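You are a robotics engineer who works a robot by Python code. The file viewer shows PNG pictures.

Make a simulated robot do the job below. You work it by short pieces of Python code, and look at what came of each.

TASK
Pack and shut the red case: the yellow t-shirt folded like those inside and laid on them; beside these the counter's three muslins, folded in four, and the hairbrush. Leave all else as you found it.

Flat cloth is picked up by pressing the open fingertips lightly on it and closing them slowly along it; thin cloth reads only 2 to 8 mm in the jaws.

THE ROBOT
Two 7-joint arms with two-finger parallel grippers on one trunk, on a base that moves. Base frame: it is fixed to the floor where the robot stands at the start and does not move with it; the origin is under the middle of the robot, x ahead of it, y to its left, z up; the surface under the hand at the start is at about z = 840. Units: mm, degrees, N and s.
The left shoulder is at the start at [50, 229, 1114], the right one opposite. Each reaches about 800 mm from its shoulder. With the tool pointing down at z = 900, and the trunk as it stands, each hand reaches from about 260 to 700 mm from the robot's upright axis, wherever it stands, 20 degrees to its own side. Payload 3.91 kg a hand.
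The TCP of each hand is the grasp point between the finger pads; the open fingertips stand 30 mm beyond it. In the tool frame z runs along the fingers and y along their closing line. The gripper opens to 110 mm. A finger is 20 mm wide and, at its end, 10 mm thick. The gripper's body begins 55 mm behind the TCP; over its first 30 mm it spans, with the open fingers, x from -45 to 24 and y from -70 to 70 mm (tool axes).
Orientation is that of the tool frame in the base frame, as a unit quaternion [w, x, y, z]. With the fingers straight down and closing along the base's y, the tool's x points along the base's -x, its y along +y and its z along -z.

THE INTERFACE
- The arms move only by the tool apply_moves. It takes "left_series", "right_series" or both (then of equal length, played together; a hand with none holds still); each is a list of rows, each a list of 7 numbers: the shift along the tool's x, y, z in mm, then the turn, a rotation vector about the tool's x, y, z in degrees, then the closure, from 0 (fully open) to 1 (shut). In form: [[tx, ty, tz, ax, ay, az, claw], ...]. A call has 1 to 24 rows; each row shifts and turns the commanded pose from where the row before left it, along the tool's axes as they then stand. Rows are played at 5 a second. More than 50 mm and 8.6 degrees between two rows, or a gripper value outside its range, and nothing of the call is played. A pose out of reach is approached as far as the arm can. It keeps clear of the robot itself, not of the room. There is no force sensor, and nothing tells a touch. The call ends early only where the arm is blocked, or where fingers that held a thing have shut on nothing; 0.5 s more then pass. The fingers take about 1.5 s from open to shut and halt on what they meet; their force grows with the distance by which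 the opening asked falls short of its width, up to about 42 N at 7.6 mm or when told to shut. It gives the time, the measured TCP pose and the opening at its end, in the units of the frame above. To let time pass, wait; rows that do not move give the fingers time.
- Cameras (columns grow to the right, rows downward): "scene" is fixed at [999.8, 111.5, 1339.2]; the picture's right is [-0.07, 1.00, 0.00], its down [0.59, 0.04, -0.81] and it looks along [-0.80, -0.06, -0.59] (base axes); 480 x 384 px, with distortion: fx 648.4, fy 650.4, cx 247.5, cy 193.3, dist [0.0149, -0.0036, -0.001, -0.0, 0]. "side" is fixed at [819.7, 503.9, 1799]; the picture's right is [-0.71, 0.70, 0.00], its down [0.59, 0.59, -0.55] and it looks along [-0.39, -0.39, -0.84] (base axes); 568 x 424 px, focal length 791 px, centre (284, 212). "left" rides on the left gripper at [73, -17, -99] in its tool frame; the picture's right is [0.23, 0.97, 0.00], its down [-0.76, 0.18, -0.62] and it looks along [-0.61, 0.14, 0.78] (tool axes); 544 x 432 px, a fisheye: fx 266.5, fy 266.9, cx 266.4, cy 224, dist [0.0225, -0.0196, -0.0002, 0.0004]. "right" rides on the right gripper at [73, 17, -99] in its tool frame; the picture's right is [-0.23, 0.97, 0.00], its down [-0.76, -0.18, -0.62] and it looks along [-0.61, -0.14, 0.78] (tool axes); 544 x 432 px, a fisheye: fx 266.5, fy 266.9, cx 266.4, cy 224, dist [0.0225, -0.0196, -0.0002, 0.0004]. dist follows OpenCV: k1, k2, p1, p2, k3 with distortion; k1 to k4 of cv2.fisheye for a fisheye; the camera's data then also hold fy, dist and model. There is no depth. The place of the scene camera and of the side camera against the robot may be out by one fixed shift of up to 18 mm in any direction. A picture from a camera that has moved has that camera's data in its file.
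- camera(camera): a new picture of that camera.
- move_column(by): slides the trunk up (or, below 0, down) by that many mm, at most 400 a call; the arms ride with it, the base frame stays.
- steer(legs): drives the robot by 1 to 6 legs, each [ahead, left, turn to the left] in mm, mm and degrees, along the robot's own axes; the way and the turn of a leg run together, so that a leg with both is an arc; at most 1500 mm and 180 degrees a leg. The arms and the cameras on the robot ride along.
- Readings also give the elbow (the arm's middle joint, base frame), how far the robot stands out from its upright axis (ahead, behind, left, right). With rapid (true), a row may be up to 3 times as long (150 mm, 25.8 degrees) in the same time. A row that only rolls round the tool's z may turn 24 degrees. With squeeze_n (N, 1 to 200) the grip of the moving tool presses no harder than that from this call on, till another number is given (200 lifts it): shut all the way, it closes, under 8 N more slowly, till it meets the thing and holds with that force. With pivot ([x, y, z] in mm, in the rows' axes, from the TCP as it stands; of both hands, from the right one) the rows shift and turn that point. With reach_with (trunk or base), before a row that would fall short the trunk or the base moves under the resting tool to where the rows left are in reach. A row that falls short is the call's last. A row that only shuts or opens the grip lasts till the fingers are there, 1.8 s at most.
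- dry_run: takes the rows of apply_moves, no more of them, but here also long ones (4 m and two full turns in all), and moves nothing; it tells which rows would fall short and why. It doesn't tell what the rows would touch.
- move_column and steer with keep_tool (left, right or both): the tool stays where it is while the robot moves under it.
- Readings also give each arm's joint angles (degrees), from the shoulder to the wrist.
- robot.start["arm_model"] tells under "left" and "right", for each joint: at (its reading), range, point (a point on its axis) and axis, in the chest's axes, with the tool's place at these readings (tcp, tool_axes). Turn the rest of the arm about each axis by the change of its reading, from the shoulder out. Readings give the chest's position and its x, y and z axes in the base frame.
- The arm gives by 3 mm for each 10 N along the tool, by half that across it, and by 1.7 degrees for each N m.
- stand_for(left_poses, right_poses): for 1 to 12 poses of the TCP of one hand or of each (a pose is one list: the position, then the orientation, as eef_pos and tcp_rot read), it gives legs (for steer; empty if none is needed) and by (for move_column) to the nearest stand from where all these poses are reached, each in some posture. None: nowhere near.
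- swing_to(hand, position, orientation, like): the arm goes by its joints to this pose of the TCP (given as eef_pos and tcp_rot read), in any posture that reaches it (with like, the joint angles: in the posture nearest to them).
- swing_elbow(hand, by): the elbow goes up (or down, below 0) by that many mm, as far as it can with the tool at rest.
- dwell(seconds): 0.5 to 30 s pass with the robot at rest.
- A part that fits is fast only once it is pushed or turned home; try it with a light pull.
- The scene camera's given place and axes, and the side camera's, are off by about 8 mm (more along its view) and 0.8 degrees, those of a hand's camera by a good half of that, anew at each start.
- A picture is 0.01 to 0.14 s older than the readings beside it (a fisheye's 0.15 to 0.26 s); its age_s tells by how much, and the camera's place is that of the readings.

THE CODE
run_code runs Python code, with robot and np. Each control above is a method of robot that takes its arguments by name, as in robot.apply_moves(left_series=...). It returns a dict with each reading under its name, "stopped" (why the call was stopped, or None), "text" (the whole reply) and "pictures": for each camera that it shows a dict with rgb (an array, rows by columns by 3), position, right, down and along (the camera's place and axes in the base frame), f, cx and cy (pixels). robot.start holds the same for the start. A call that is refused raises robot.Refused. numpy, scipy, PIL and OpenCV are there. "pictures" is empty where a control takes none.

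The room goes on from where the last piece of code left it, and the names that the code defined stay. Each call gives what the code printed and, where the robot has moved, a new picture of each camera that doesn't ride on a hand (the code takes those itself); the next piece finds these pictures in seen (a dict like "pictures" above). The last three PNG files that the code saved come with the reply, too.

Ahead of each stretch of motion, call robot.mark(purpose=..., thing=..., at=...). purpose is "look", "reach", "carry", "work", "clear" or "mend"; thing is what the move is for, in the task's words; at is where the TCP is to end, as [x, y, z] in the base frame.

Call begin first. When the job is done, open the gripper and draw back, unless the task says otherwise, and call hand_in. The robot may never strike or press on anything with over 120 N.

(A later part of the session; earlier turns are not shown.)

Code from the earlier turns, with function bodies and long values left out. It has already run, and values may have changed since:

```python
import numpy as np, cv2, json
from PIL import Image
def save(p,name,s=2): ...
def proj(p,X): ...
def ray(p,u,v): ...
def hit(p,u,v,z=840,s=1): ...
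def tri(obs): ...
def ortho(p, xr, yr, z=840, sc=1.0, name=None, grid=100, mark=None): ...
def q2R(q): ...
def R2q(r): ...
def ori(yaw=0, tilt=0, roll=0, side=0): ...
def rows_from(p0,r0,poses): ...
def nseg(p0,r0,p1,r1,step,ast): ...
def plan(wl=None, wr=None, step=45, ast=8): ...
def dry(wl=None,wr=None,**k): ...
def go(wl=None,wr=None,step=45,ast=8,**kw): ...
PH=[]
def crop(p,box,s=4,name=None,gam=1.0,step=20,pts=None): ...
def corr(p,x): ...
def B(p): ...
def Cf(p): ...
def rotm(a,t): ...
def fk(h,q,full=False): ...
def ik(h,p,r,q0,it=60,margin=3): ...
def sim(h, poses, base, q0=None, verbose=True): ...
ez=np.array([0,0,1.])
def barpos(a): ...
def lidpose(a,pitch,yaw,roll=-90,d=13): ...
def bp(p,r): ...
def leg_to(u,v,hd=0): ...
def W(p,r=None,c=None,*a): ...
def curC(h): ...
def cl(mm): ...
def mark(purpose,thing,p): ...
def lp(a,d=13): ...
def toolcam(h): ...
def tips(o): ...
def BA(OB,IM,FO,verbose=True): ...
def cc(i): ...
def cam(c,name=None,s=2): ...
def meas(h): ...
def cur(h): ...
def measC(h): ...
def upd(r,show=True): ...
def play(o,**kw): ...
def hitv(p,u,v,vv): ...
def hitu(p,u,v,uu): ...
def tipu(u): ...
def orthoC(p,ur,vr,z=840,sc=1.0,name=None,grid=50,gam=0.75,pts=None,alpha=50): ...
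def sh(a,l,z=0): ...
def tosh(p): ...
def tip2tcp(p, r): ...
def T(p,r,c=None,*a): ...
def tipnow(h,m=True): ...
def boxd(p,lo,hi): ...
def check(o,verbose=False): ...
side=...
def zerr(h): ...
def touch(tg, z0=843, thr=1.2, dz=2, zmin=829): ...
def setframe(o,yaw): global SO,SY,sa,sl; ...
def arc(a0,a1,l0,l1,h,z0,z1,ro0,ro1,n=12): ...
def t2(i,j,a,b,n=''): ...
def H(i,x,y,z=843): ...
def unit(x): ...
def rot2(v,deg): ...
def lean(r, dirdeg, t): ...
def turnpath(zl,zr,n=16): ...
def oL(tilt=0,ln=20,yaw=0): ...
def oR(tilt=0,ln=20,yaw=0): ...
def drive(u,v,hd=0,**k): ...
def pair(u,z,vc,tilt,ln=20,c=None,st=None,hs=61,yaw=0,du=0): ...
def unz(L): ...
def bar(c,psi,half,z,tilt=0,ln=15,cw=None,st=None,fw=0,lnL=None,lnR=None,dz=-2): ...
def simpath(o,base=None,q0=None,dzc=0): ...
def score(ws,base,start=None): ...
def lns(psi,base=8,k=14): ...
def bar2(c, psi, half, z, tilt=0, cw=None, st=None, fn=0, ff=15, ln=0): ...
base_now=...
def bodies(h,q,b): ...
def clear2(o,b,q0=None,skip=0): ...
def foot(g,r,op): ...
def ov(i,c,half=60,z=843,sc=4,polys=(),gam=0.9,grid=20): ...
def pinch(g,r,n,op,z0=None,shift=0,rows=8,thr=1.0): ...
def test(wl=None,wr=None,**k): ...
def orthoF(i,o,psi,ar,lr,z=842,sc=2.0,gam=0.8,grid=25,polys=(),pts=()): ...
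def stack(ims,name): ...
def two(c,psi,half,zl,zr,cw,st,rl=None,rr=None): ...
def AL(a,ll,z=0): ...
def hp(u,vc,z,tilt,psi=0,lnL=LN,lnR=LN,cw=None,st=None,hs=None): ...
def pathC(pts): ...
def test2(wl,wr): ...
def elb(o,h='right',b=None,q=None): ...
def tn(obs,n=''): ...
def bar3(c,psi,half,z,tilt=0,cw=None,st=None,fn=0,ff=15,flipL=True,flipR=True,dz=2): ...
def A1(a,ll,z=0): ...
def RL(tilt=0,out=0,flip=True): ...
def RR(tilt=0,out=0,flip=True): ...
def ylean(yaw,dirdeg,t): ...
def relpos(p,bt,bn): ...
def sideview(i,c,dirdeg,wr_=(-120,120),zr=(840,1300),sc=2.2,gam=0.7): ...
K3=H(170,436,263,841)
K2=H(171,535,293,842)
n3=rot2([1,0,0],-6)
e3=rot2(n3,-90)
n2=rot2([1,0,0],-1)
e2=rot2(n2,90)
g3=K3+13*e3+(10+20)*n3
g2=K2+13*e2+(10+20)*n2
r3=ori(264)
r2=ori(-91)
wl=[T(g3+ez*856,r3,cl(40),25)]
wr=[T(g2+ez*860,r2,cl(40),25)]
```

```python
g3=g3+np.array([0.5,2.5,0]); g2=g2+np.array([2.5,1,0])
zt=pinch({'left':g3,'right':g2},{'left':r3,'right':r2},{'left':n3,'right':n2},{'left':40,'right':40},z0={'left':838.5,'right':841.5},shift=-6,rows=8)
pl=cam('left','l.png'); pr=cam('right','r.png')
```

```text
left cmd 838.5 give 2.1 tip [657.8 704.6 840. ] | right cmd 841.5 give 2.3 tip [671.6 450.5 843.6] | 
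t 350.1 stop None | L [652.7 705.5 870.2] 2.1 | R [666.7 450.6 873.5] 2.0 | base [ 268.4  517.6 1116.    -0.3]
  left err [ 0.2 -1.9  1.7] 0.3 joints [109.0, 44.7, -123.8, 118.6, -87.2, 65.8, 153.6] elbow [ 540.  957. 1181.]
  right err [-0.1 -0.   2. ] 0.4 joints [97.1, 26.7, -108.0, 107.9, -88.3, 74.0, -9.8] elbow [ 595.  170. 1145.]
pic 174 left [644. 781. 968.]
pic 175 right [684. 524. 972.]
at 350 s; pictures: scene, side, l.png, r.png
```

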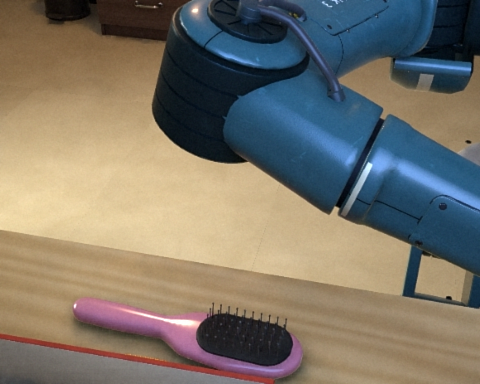

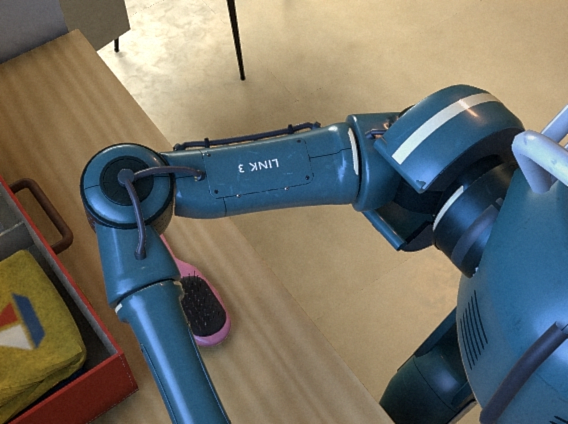

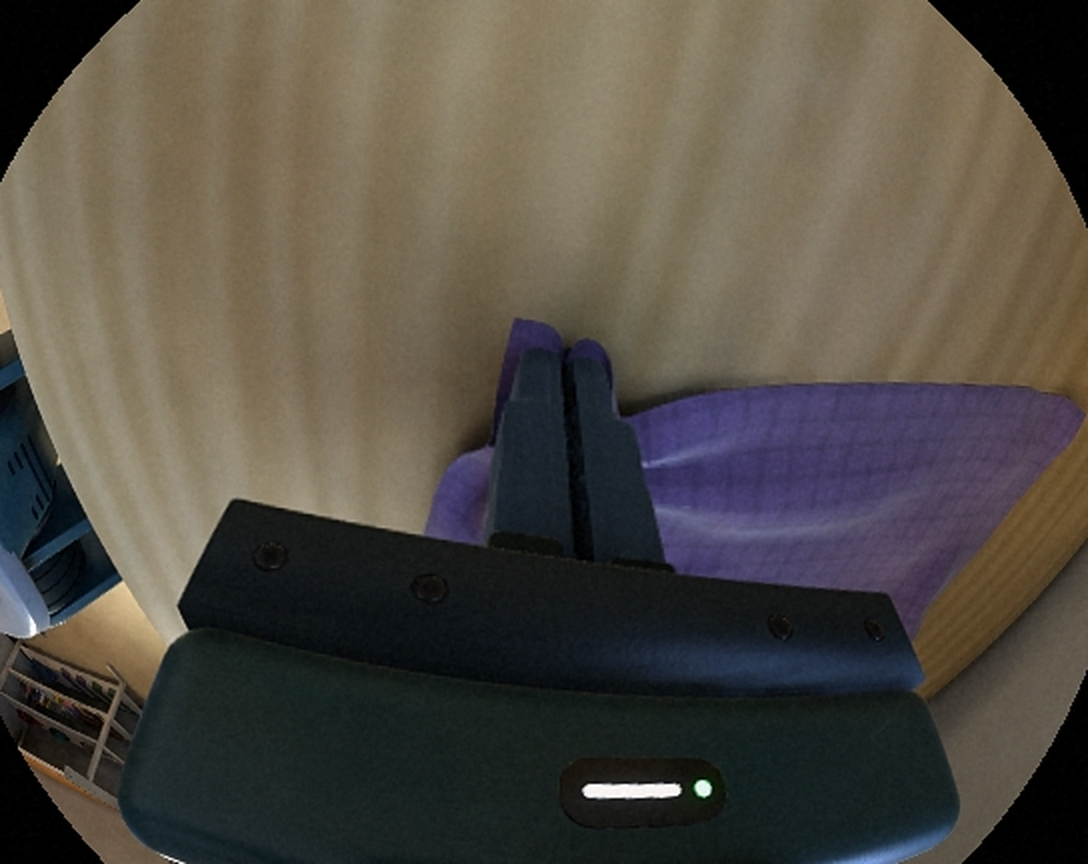

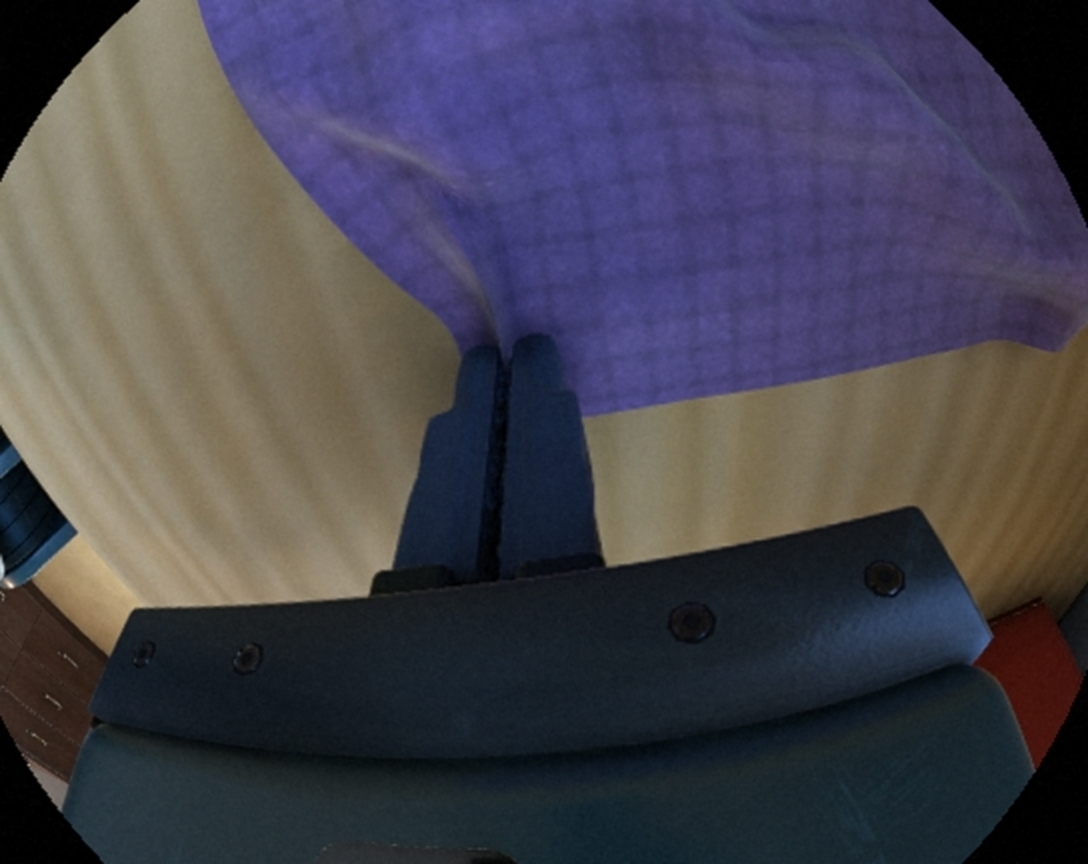

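```python
psi=-58; f=rot2([1,0,0],psi); l=rot2([0,1,0],psi); cfree=np.array([692,600,0.])
k=dict(flipL=True,flipR=False)
ws=[bar3((665,580),-2,131,890,0,1.0,25,fn=0,ff=0,**k),bar3((700,600),-20,137,1040,0,1.0,35,fn=6,ff=14,**k),bar3(cfree-30*f,psi,140,1170,0,1.0,35,fn=10,ff=22,**k)]
wl,wr=unz(ws)
mark('work','purple muslin',Cf(wl[-1][0]))
if test(wl,wr):
    go(wl,wr)
    pl=cam('left','l.png'); pr=cam('right','r.png')
```

```text
left ik 0.0 case 430 (row 0) lid 435 wall/counter 101 q [ 132.   35. -103.   85.  -73.   91.   80.]
right ik 0.0 case 131 (row 0) lid 286 wall/counter 103 q [140.  10. -85.  98. -50.  95.  59.]
hands apart 109 (row 12)
14 rows: every row is in reach
t 353.4 stop None | L [ 783.4  698.8 1202.4] 2.1 | R [ 551.4  550.5 1205.3] 2.0 | base [ 268.3  517.5 1115.7   -0.3]
  left err [-0.6 -0.9 -0.5] 0.2 joints [132.0, 33.9, -103.2, 83.2, -72.7, 91.1, 79.7] elbow [ 519.  908. 1292.]
  right err [-0.3 -0.7  1.2] 0.5 joints [140.7, 11.3, -86.8, 98.5, -49.3, 94.0, 57.4] elbow [ 505.  251. 1355.]
pic 176 left [ 798.  752. 1314.]
pic 177 right [ 604.  575. 1316.]
at 355 s; pictures: scene, side, l.png, r.png
```

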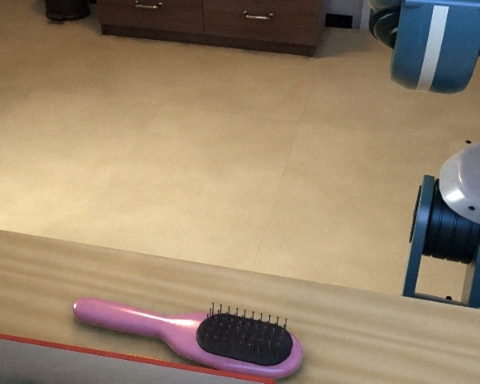

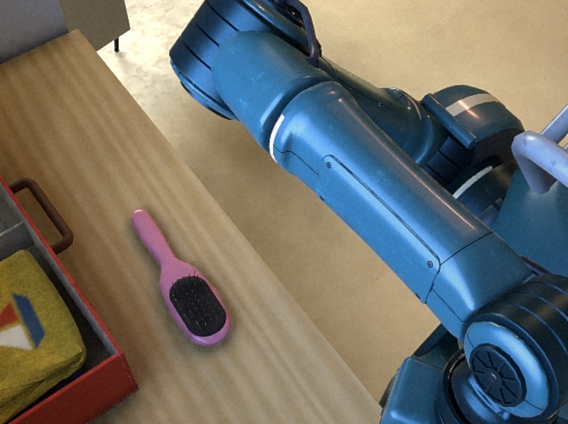

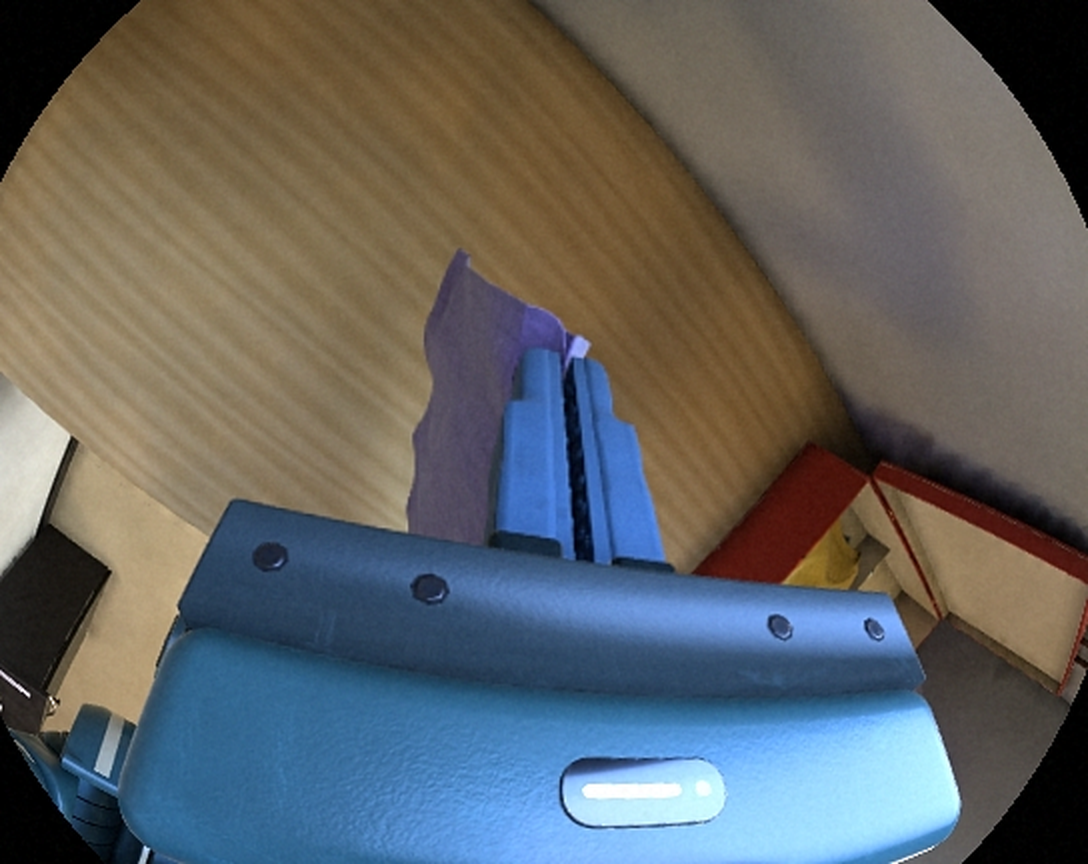

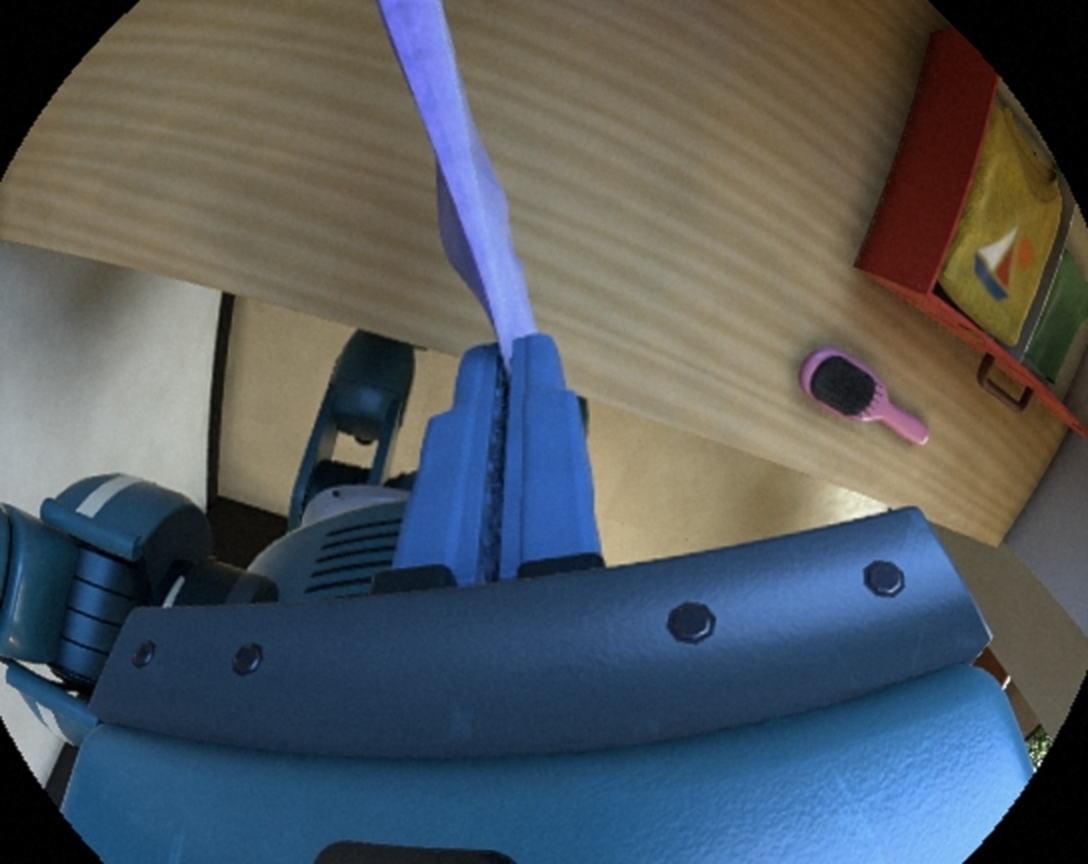

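```python
ws=[bar3(cfree-14*f,psi,140,1118,0,1.0,25,fn=8,ff=22,**k),bar3(cfree+172*f,psi,141,962,0,1.0,28,fn=0,ff=18,**k)]
wl,wr=unz(ws)
mark('work','purple muslin',Cf(wl[-1][0]))
if test(wl,wr):
    go(wl,wr)
    pl=cam('left','l.png'); pr=cam('right','r.png'); i=len(PH)-2
    stack([orthoF(j,cfree,psi,(-20,200),(-200,200),sc=2.4,gam=0.6) for j in (i,i+1)],'a.png')
```

```text
left ik 0.0 case 236 (row 11) lid 233 wall/counter 185 q [ 105.    2. -109.   51.  -79.   75.   81.]
right ik 0.0 case 116 (row 11) lid 263 wall/counter 208 q [ 118.   39. -109.  115.  -72.   80.   39.]
hands apart 109 (row 2)
12 rows: every row is in reach
t 358.9 stop None | L [893.7 527.4 994.2] 2.1 | R [662.3 379.  994.7] 2.0 | base [ 268.4  517.6 1116.3   -0.3]
  left err [-0.5 -1.5 -0.5] 0.4 joints [104.4, -0.5, -108.5, 47.7, -78.9, 74.9, 79.7] elbow [ 616.  729. 1187.]
  right err [-0.6 -0.5  0.4] 0.5 joints [116.4, 40.3, -108.0, 114.7, -73.3, 81.3, 37.3] elbow [ 536.  106. 1222.]
pic 178 left [ 917.  581. 1104.]
pic 179 right [ 731.  404. 1096.]
at 359 s; pictures: scene, side, l.png, r.png, a.png
```

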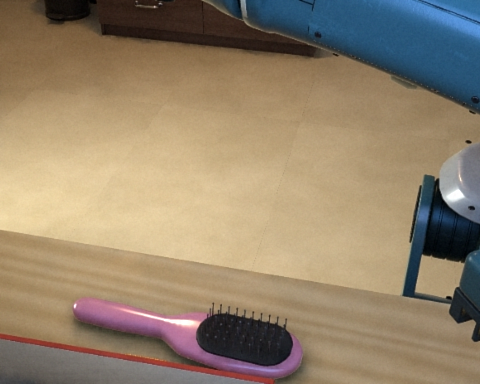

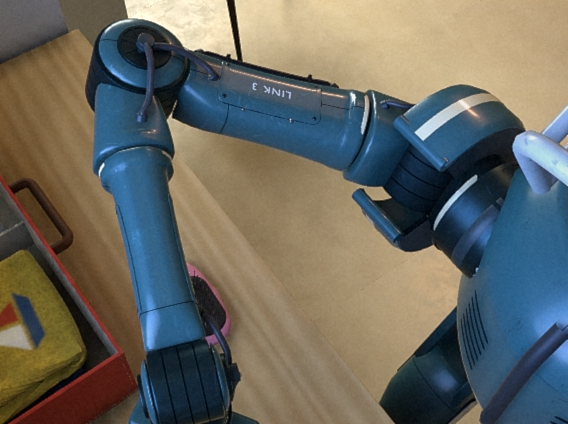

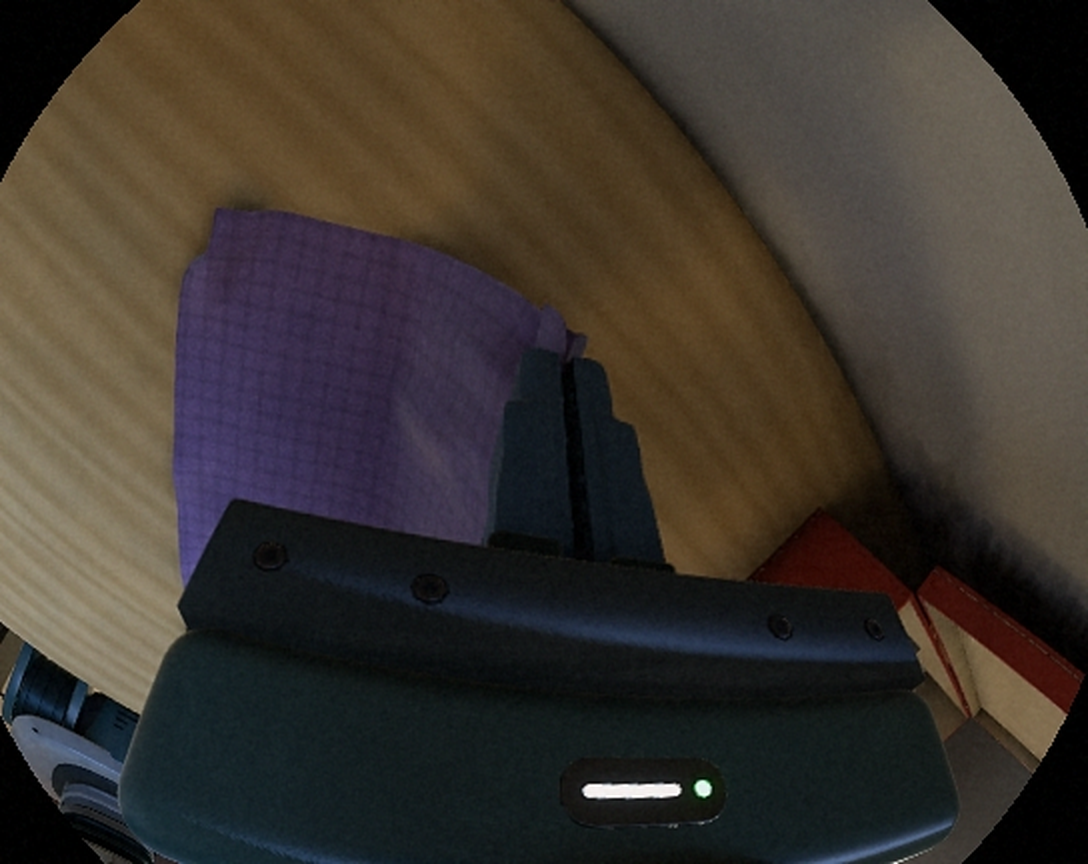

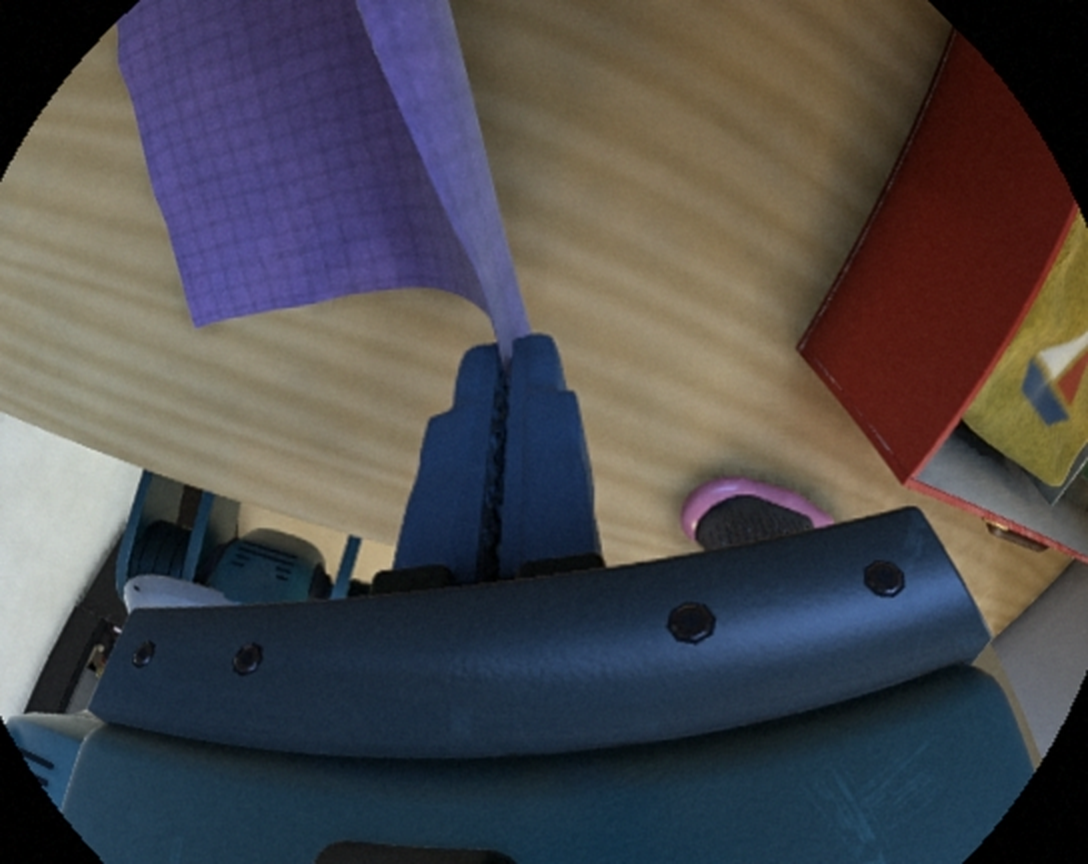

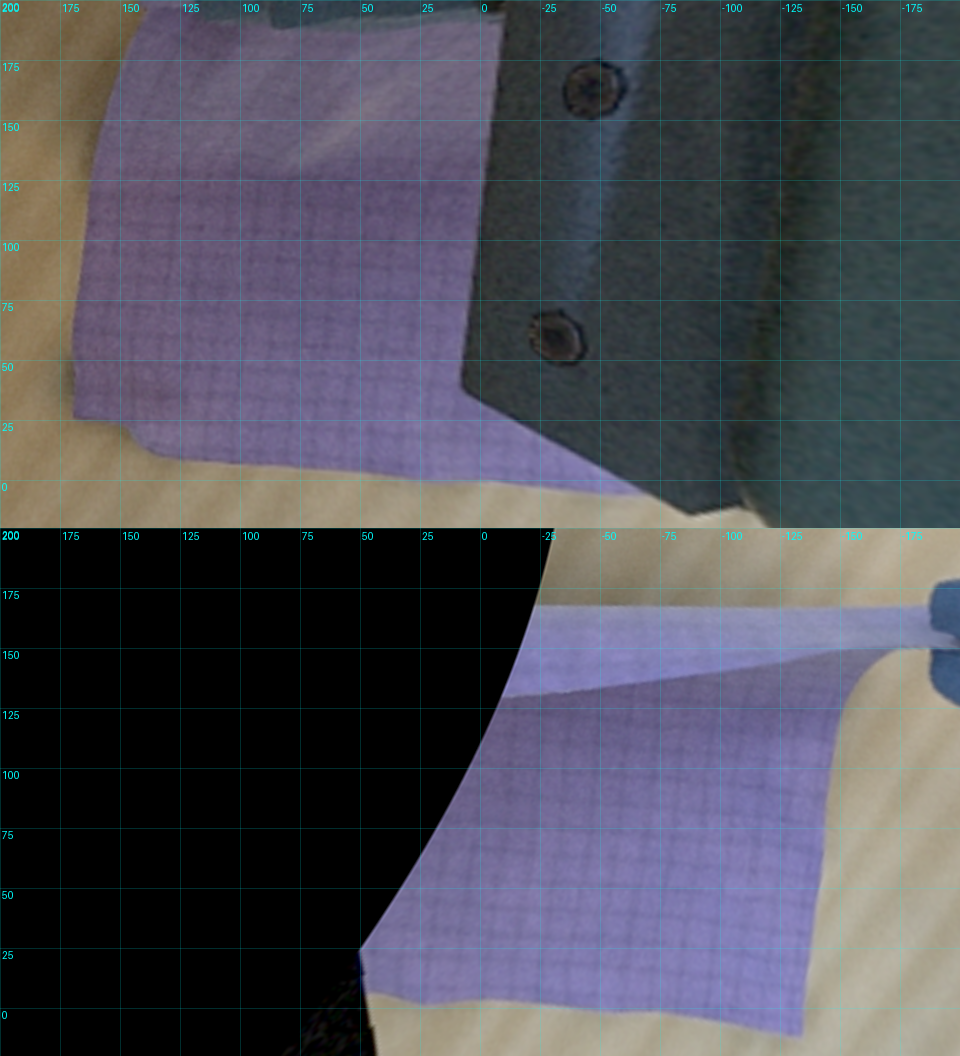

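```python
cL=cfree+12*f+171*l; cR=cfree-12*f-134*l
o1=(cL+cR)/2; l1=unit(cL-cR); f1=rot2(l1,-90); psi1=np.degrees(np.arctan2(f1[1],f1[0])); print(o1,psi1,np.linalg.norm(cL-cR))
mL,mR=60,48; lL,lR=139,-143
wl=[T(A1(168,lL-2,936),RL(6,20),1.0,25),T(A1(108,lL,897),RL(-2,17),1.0,25),T(A1(mL-10,lL,868),RL(-8,13),1.0,20),T(A1(mL+1,lL,846),RL(0,10),1.0,-2)]
wr=[T(A1(170,lR,948),RR(0,0,False),1.0,25),T(A1(104,lR,903),RR(-6,0,False),1.0,25),T(A1(mR-10,lR,870),RR(-12,0,False),1.0,20),T(A1(mR+1,lR,849),RR(0,0,False),1.0,-2)]
mark('work','purple muslin',Cf(wl[-1][0]))
if test(wl,wr):
    go(wl,wr)
    pl=cam('left','l.png'); pr=cam('right','r.png'); i=len(PH)-2
    stack([orthoF(j,o1,psi1,(-30,190),(-200,200),sc=2.4,gam=0.6) for j in (i,i+1)],'a.png')
```

```text
[707.68888978 609.80350639   0.        ] -62.49924936224172 305.9428051123281
left ik 0.3 case 215 (row 1) lid 227 wall/counter 84 q [  99.   15. -116.   68.  -83.   70.   80.]
right ik 0.2 case 113 (row 1) lid 267 wall/counter 94 q [ 105.   15. -114.  116.  -85.   66.   69.]
hands apart 82 (row 1)
12 rows: every row is in reach
t 361.9 stop None | L [852.  616.4 876.9] 2.1 | R [603.2 500.1 881. ] 2.0 | base [ 268.4  517.6 1115.5   -0.3]
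  left err [-2.5 -1.1 -0.4] 0.6 joints [97.8, 13.3, -115.0, 65.7, -82.8, 70.8, 79.3] elbow [ 619.  803. 1149.]
  right err [-0.3 -0.3  2. ] 0.3 joints [105.8, 16.3, -114.1, 115.7, -84.2, 65.8, 67.2] elbow [ 605.  223. 1190.]
pic 180 left [894. 657. 987.]
pic 181 right [676. 518. 980.]
at 362 s; pictures: scene, side, l.png, r.png, a.png
```

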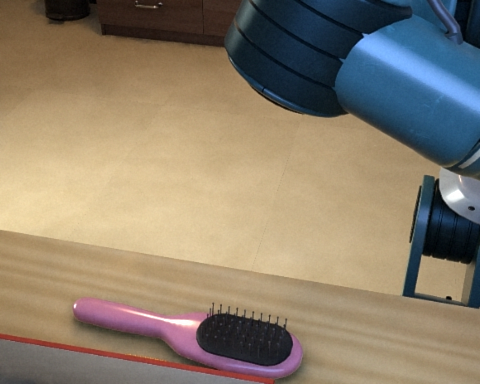

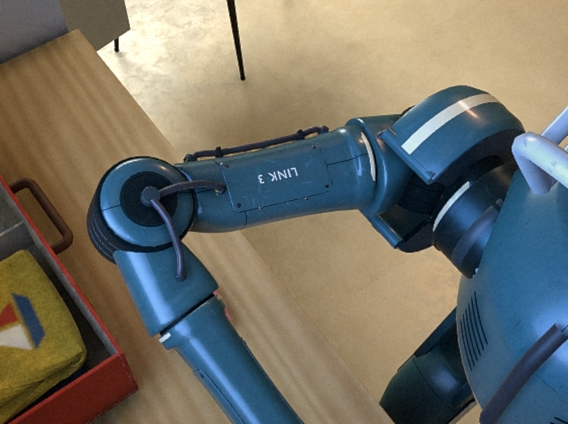

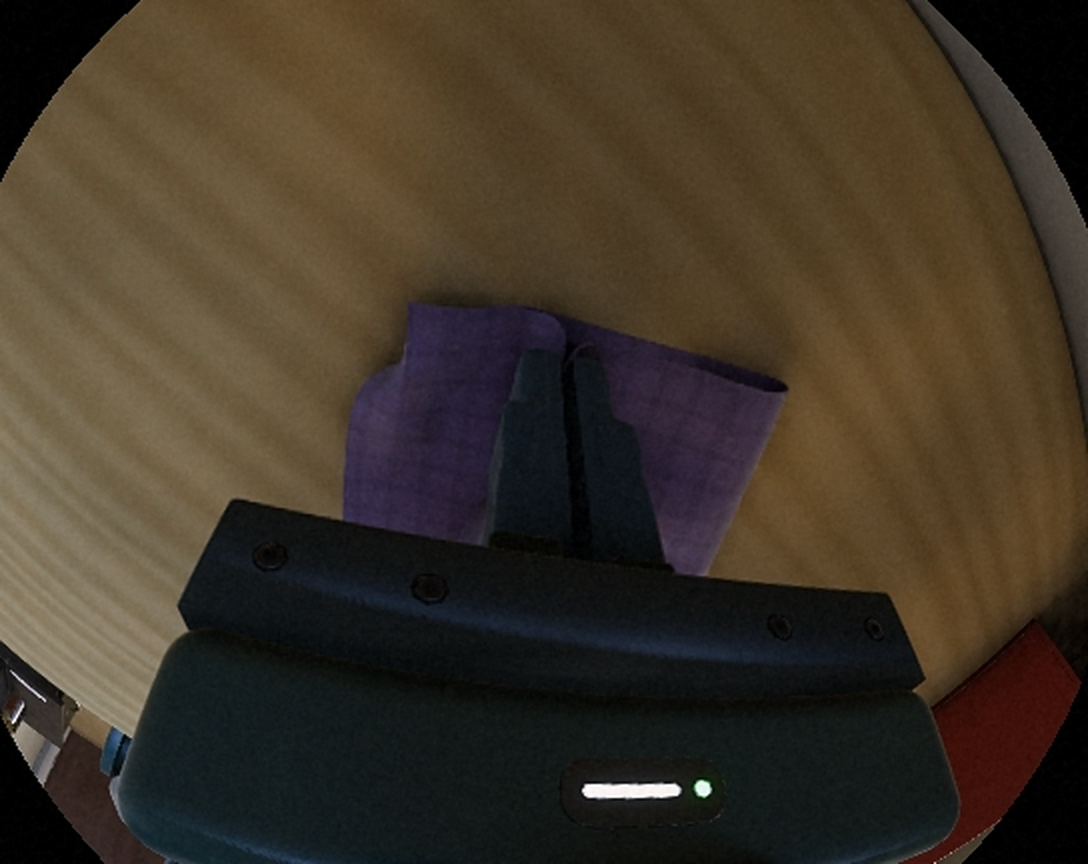

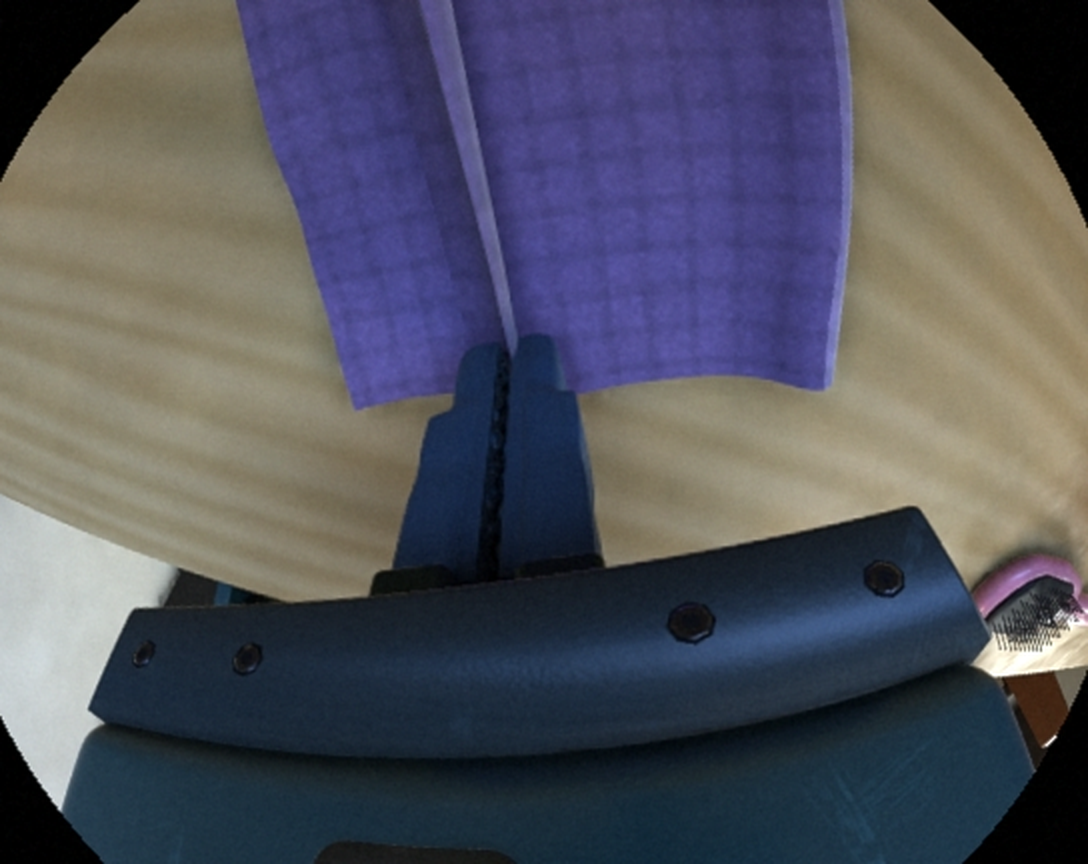

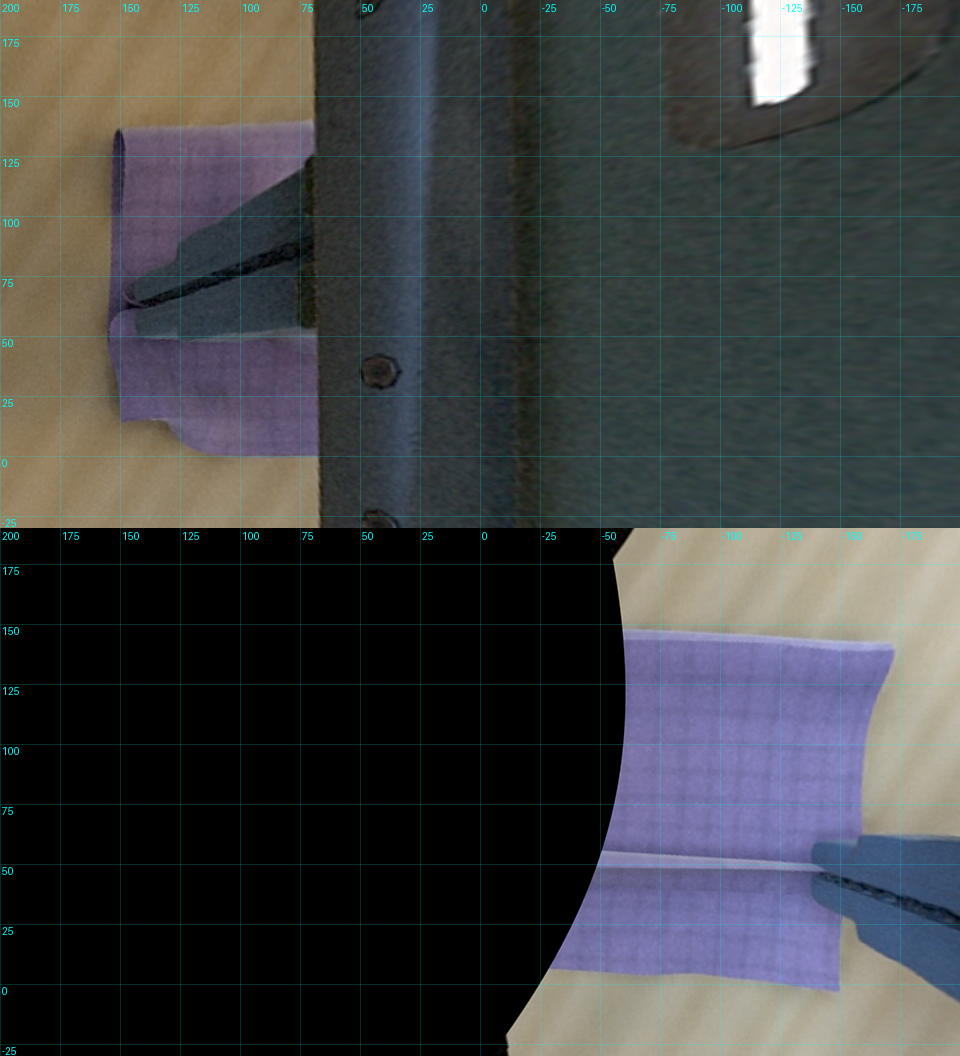

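```python
import inspect
print(o1,psi1,f1,l1,mL,mR,lL,lR)
print(tipnow('left'),tipnow('right'),base_now())
```

```text
[707.68888978 609.80350639   0.        ] -62.49924936224172 [ 0.46176023 -0.88700478  0.        ] [0.88700478 0.46176023 0.        ] 60 48 139 -143
[856.39136702 618.90553897 845.592508  ] [603.29042944 500.20444136 850.92152938] (np.float64(268.44782133437343), np.float64(517.564109285824), 1115.5, -0.3000000000000007)
at 362 s; pictures: none, as the robot has not moved
```

```python
cam('left');cam('right');cam('side');cam('scene')
n=len(PH)
side([orthoF(n-4,o1,psi1,(-60,220),(-220,220),sc=1.6),orthoF(n-3,o1,psi1,(-60,220),(-220,220),sc=1.6)],'a.png')
side([Image.fromarray(PH[n-2]['rgb']).resize((1136,848)),],'b.png')
side([Image.fromarray(PH[n-4]['rgb']).resize((816,648)),Image.fromarray(PH[n-3]['rgb']).resize((816,648))],'c.png')
```

```text
pic 182 left [894. 657. 987.]
pic 183 right [676. 518. 980.]
pic 184 side [ 736.  620. 1799.]
pic 185 scene [ 972.  258. 1339.]
at 362 s; pictures: a.png, b.png, c.png
```

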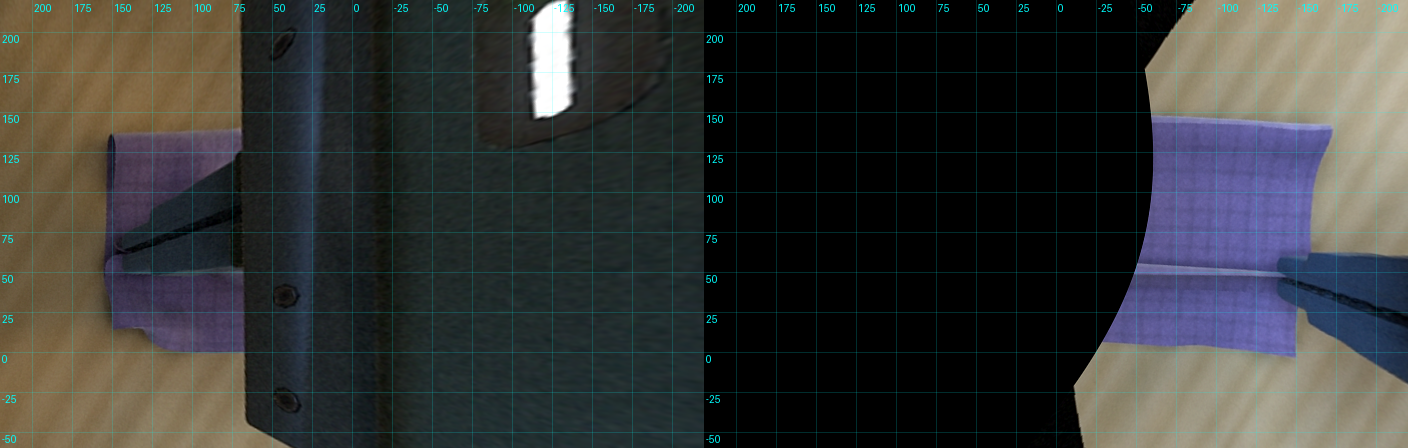

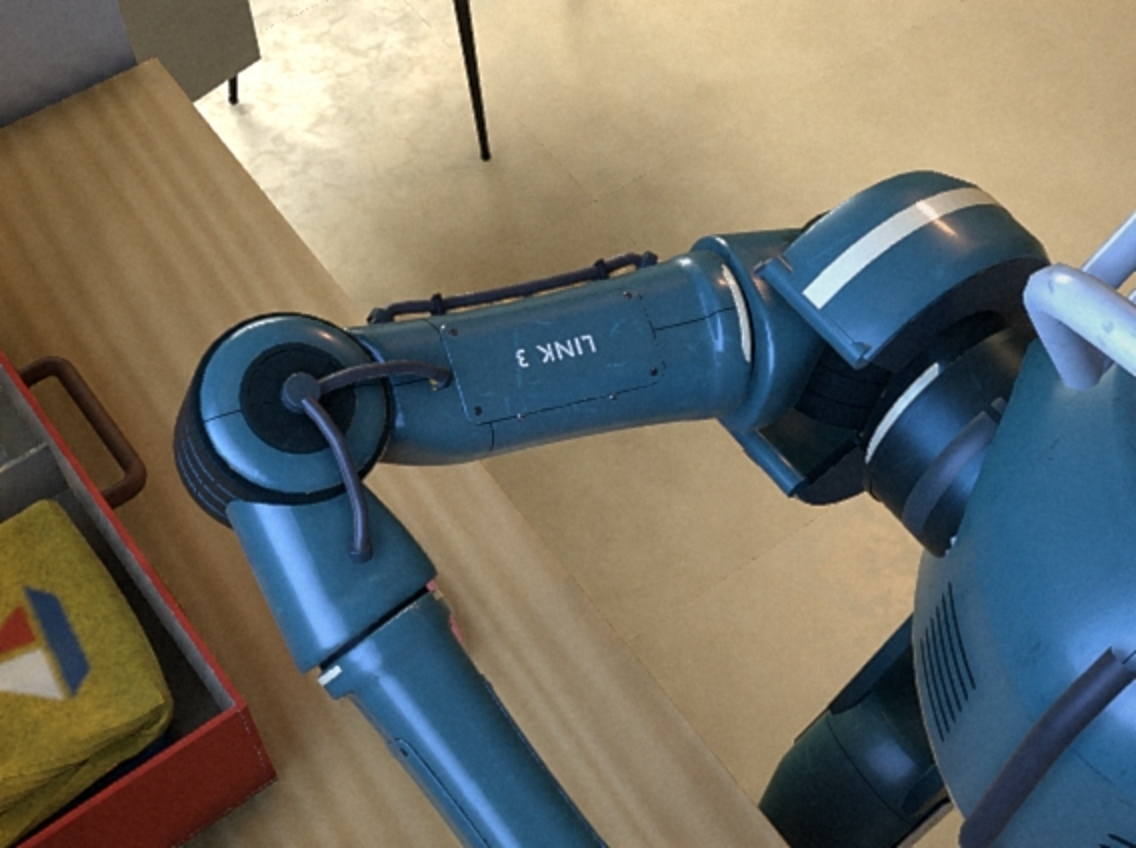

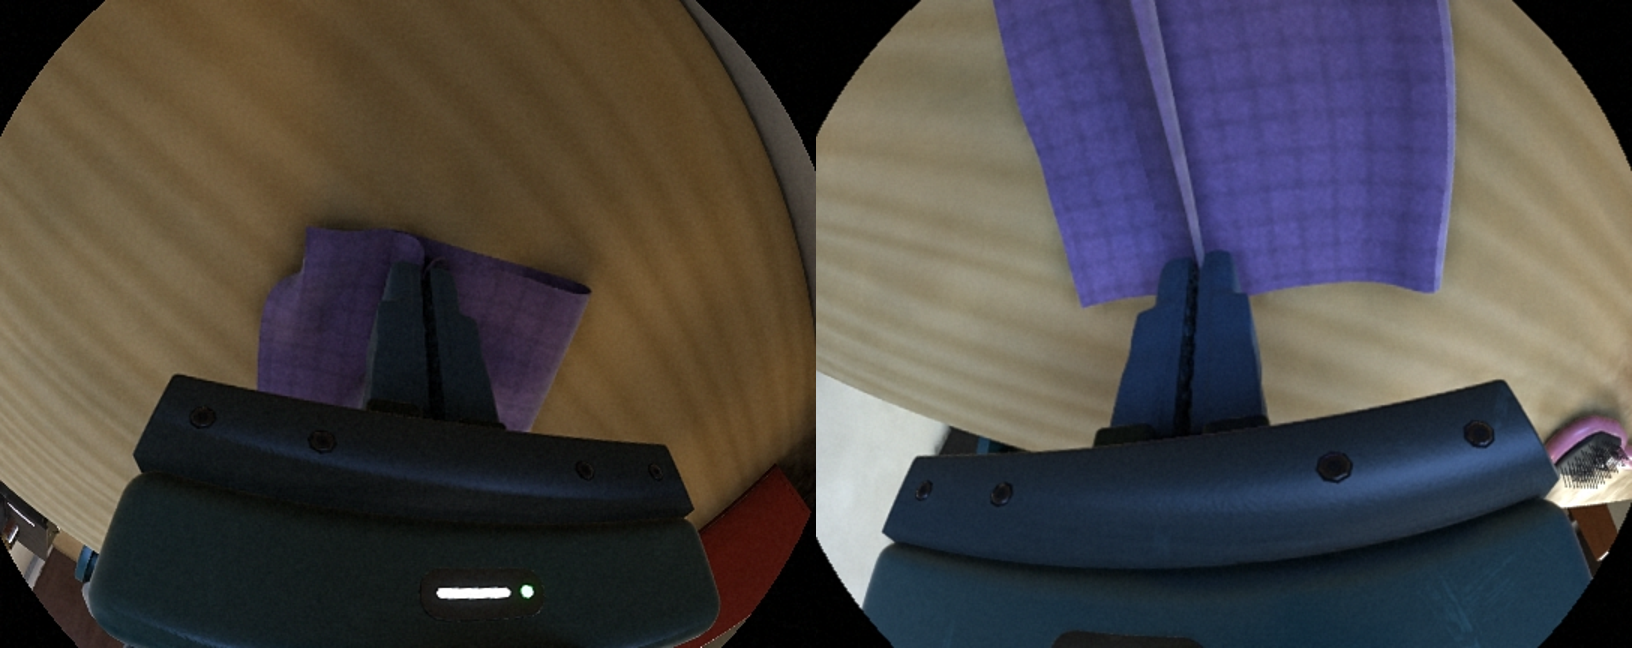

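```python
mark('work','purple muslin',A1(35,lL,870))
z=touch({'left':(A1(mL+1,lL),RL(0,10),1.0),'right':(A1(mR+1,lR),RR(0,0,False),1.0)},z0={'left':839,'right':842.5},thr=0.8)
go([T(A1(35,lL+3,z['left']),RL(0,10),cl(54),-9)],[T(A1(29,lR-3,z['right']),RR(0,0,False),cl(42),-9)])
cam('left');cam('right')
n=len(PH)
side([orthoF(n-2,o1,psi1,(-60,220),(-220,220),sc=1.6),orthoF(n-1,o1,psi1,(-60,220),(-220,220),sc=1.6)],'a.png')
side([Image.fromarray(PH[n-2]['rgb']).resize((816,648)),Image.fromarray(PH[n-1]['rgb']).resize((816,648))],'c.png')
```

```text
left cmd 839 give 1.6 tip [856.5 618.1 840.2] | right cmd 842.5 give 0.8 tip [603.7 500.4 845.2] | 
left cmd 839 give 1.6 tip [856.6 618.1 840.2] | right cmd 840.5 give 1.9 tip [603.9 500.8 844.3] | 
t 365.1 stop None | L [844.5 639.6 871.2] 54.3 | R [591.5 515.5 873.9] 42.4 | base [ 268.4  517.6 1115.5   -0.3]
  left err [-0.6 -2.4  0.9] 0.4 joints [98.2, 17.8, -115.8, 70.7, -84.2, 69.1, 79.9] elbow [ 614.  828. 1150.]
  right err [-0.1 -1.2  3.4] 0.2 joints [104.7, 12.8, -113.8, 115.2, -85.0, 65.7, 70.3] elbow [ 610.  242. 1185.]
pic 186 left [886. 681. 981.]
pic 187 right [664. 534. 973.]
at 365 s; pictures: scene, side, a.png, c.png
```

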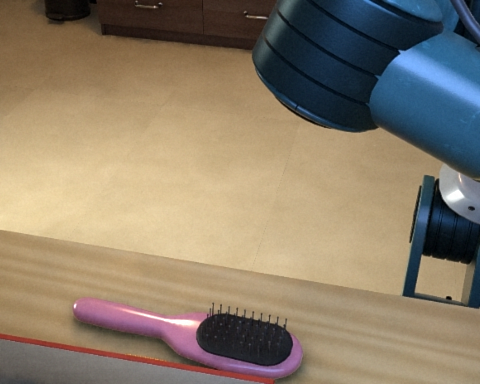

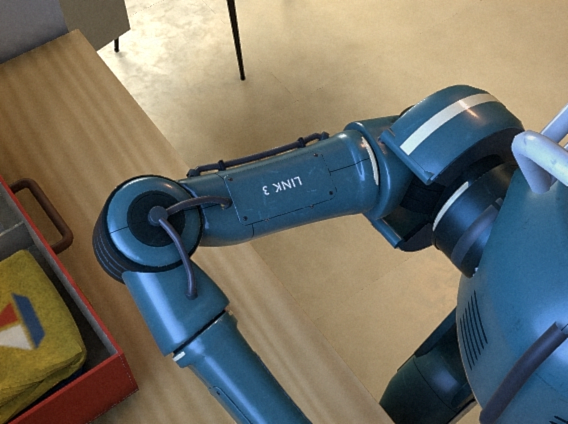

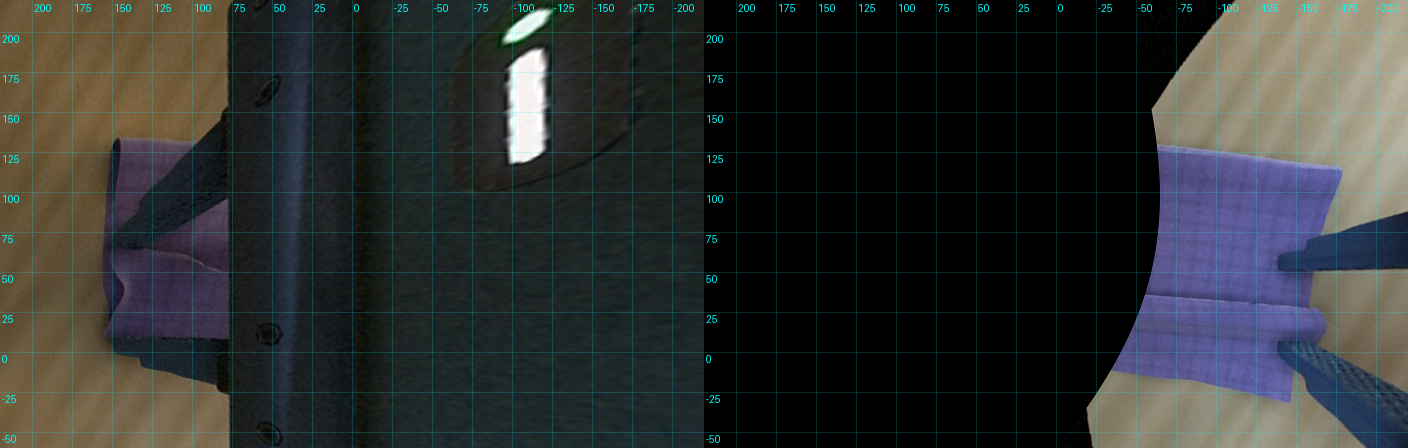

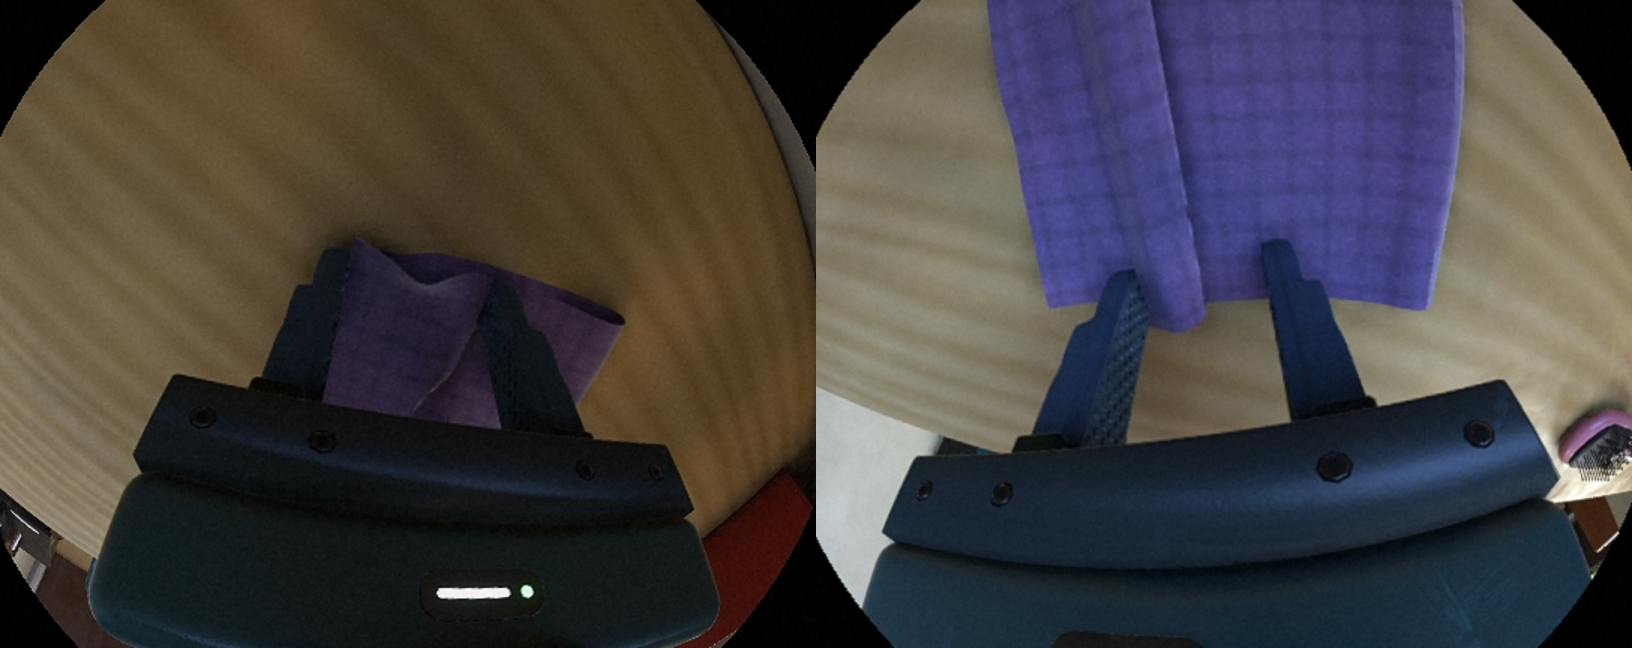

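```python
mark('work','purple muslin',A1(45,lR-3,872))
go([T(A1(38,lL+4,z['left']),RL(0,10),cl(60),-7)],[T(A1(45,lR-4,z['right']),RR(0,0,False),cl(74),-7)])
cam('left');cam('right')
n=len(PH)
side([orthoF(n-2,o1,psi1,(-60,220),(-220,220),sc=1.6),orthoF(n-1,o1,psi1,(-60,220),(-220,220),sc=1.6)],'a.png')
side([Image.fromarray(PH[n-2]['rgb']).resize((816,648)),Image.fromarray(PH[n-1]['rgb']).resize((816,648))],'c.png')
```

```text
t 367.0 stop None | L [846.  639.1 870.9] 60.1 | R [596.1 502.8 873.6] 73.8 | base [ 268.4  517.6 1115.5   -0.3]
  left err [-1.4 -0.7  0.6] 0.4 joints [98.1, 17.4, -115.7, 70.1, -84.1, 69.2, 79.7] elbow [ 615.  826. 1149.]
  right err [-2.   0.8  3.1] 0.2 joints [104.9, 15.3, -114.4, 116.1, -85.3, 65.6, 68.6] elbow [ 607.  228. 1186.]
pic 188 left [888. 680. 981.]
pic 189 right [669. 522. 973.]
at 367 s; pictures: scene, side, a.png, c.png
```

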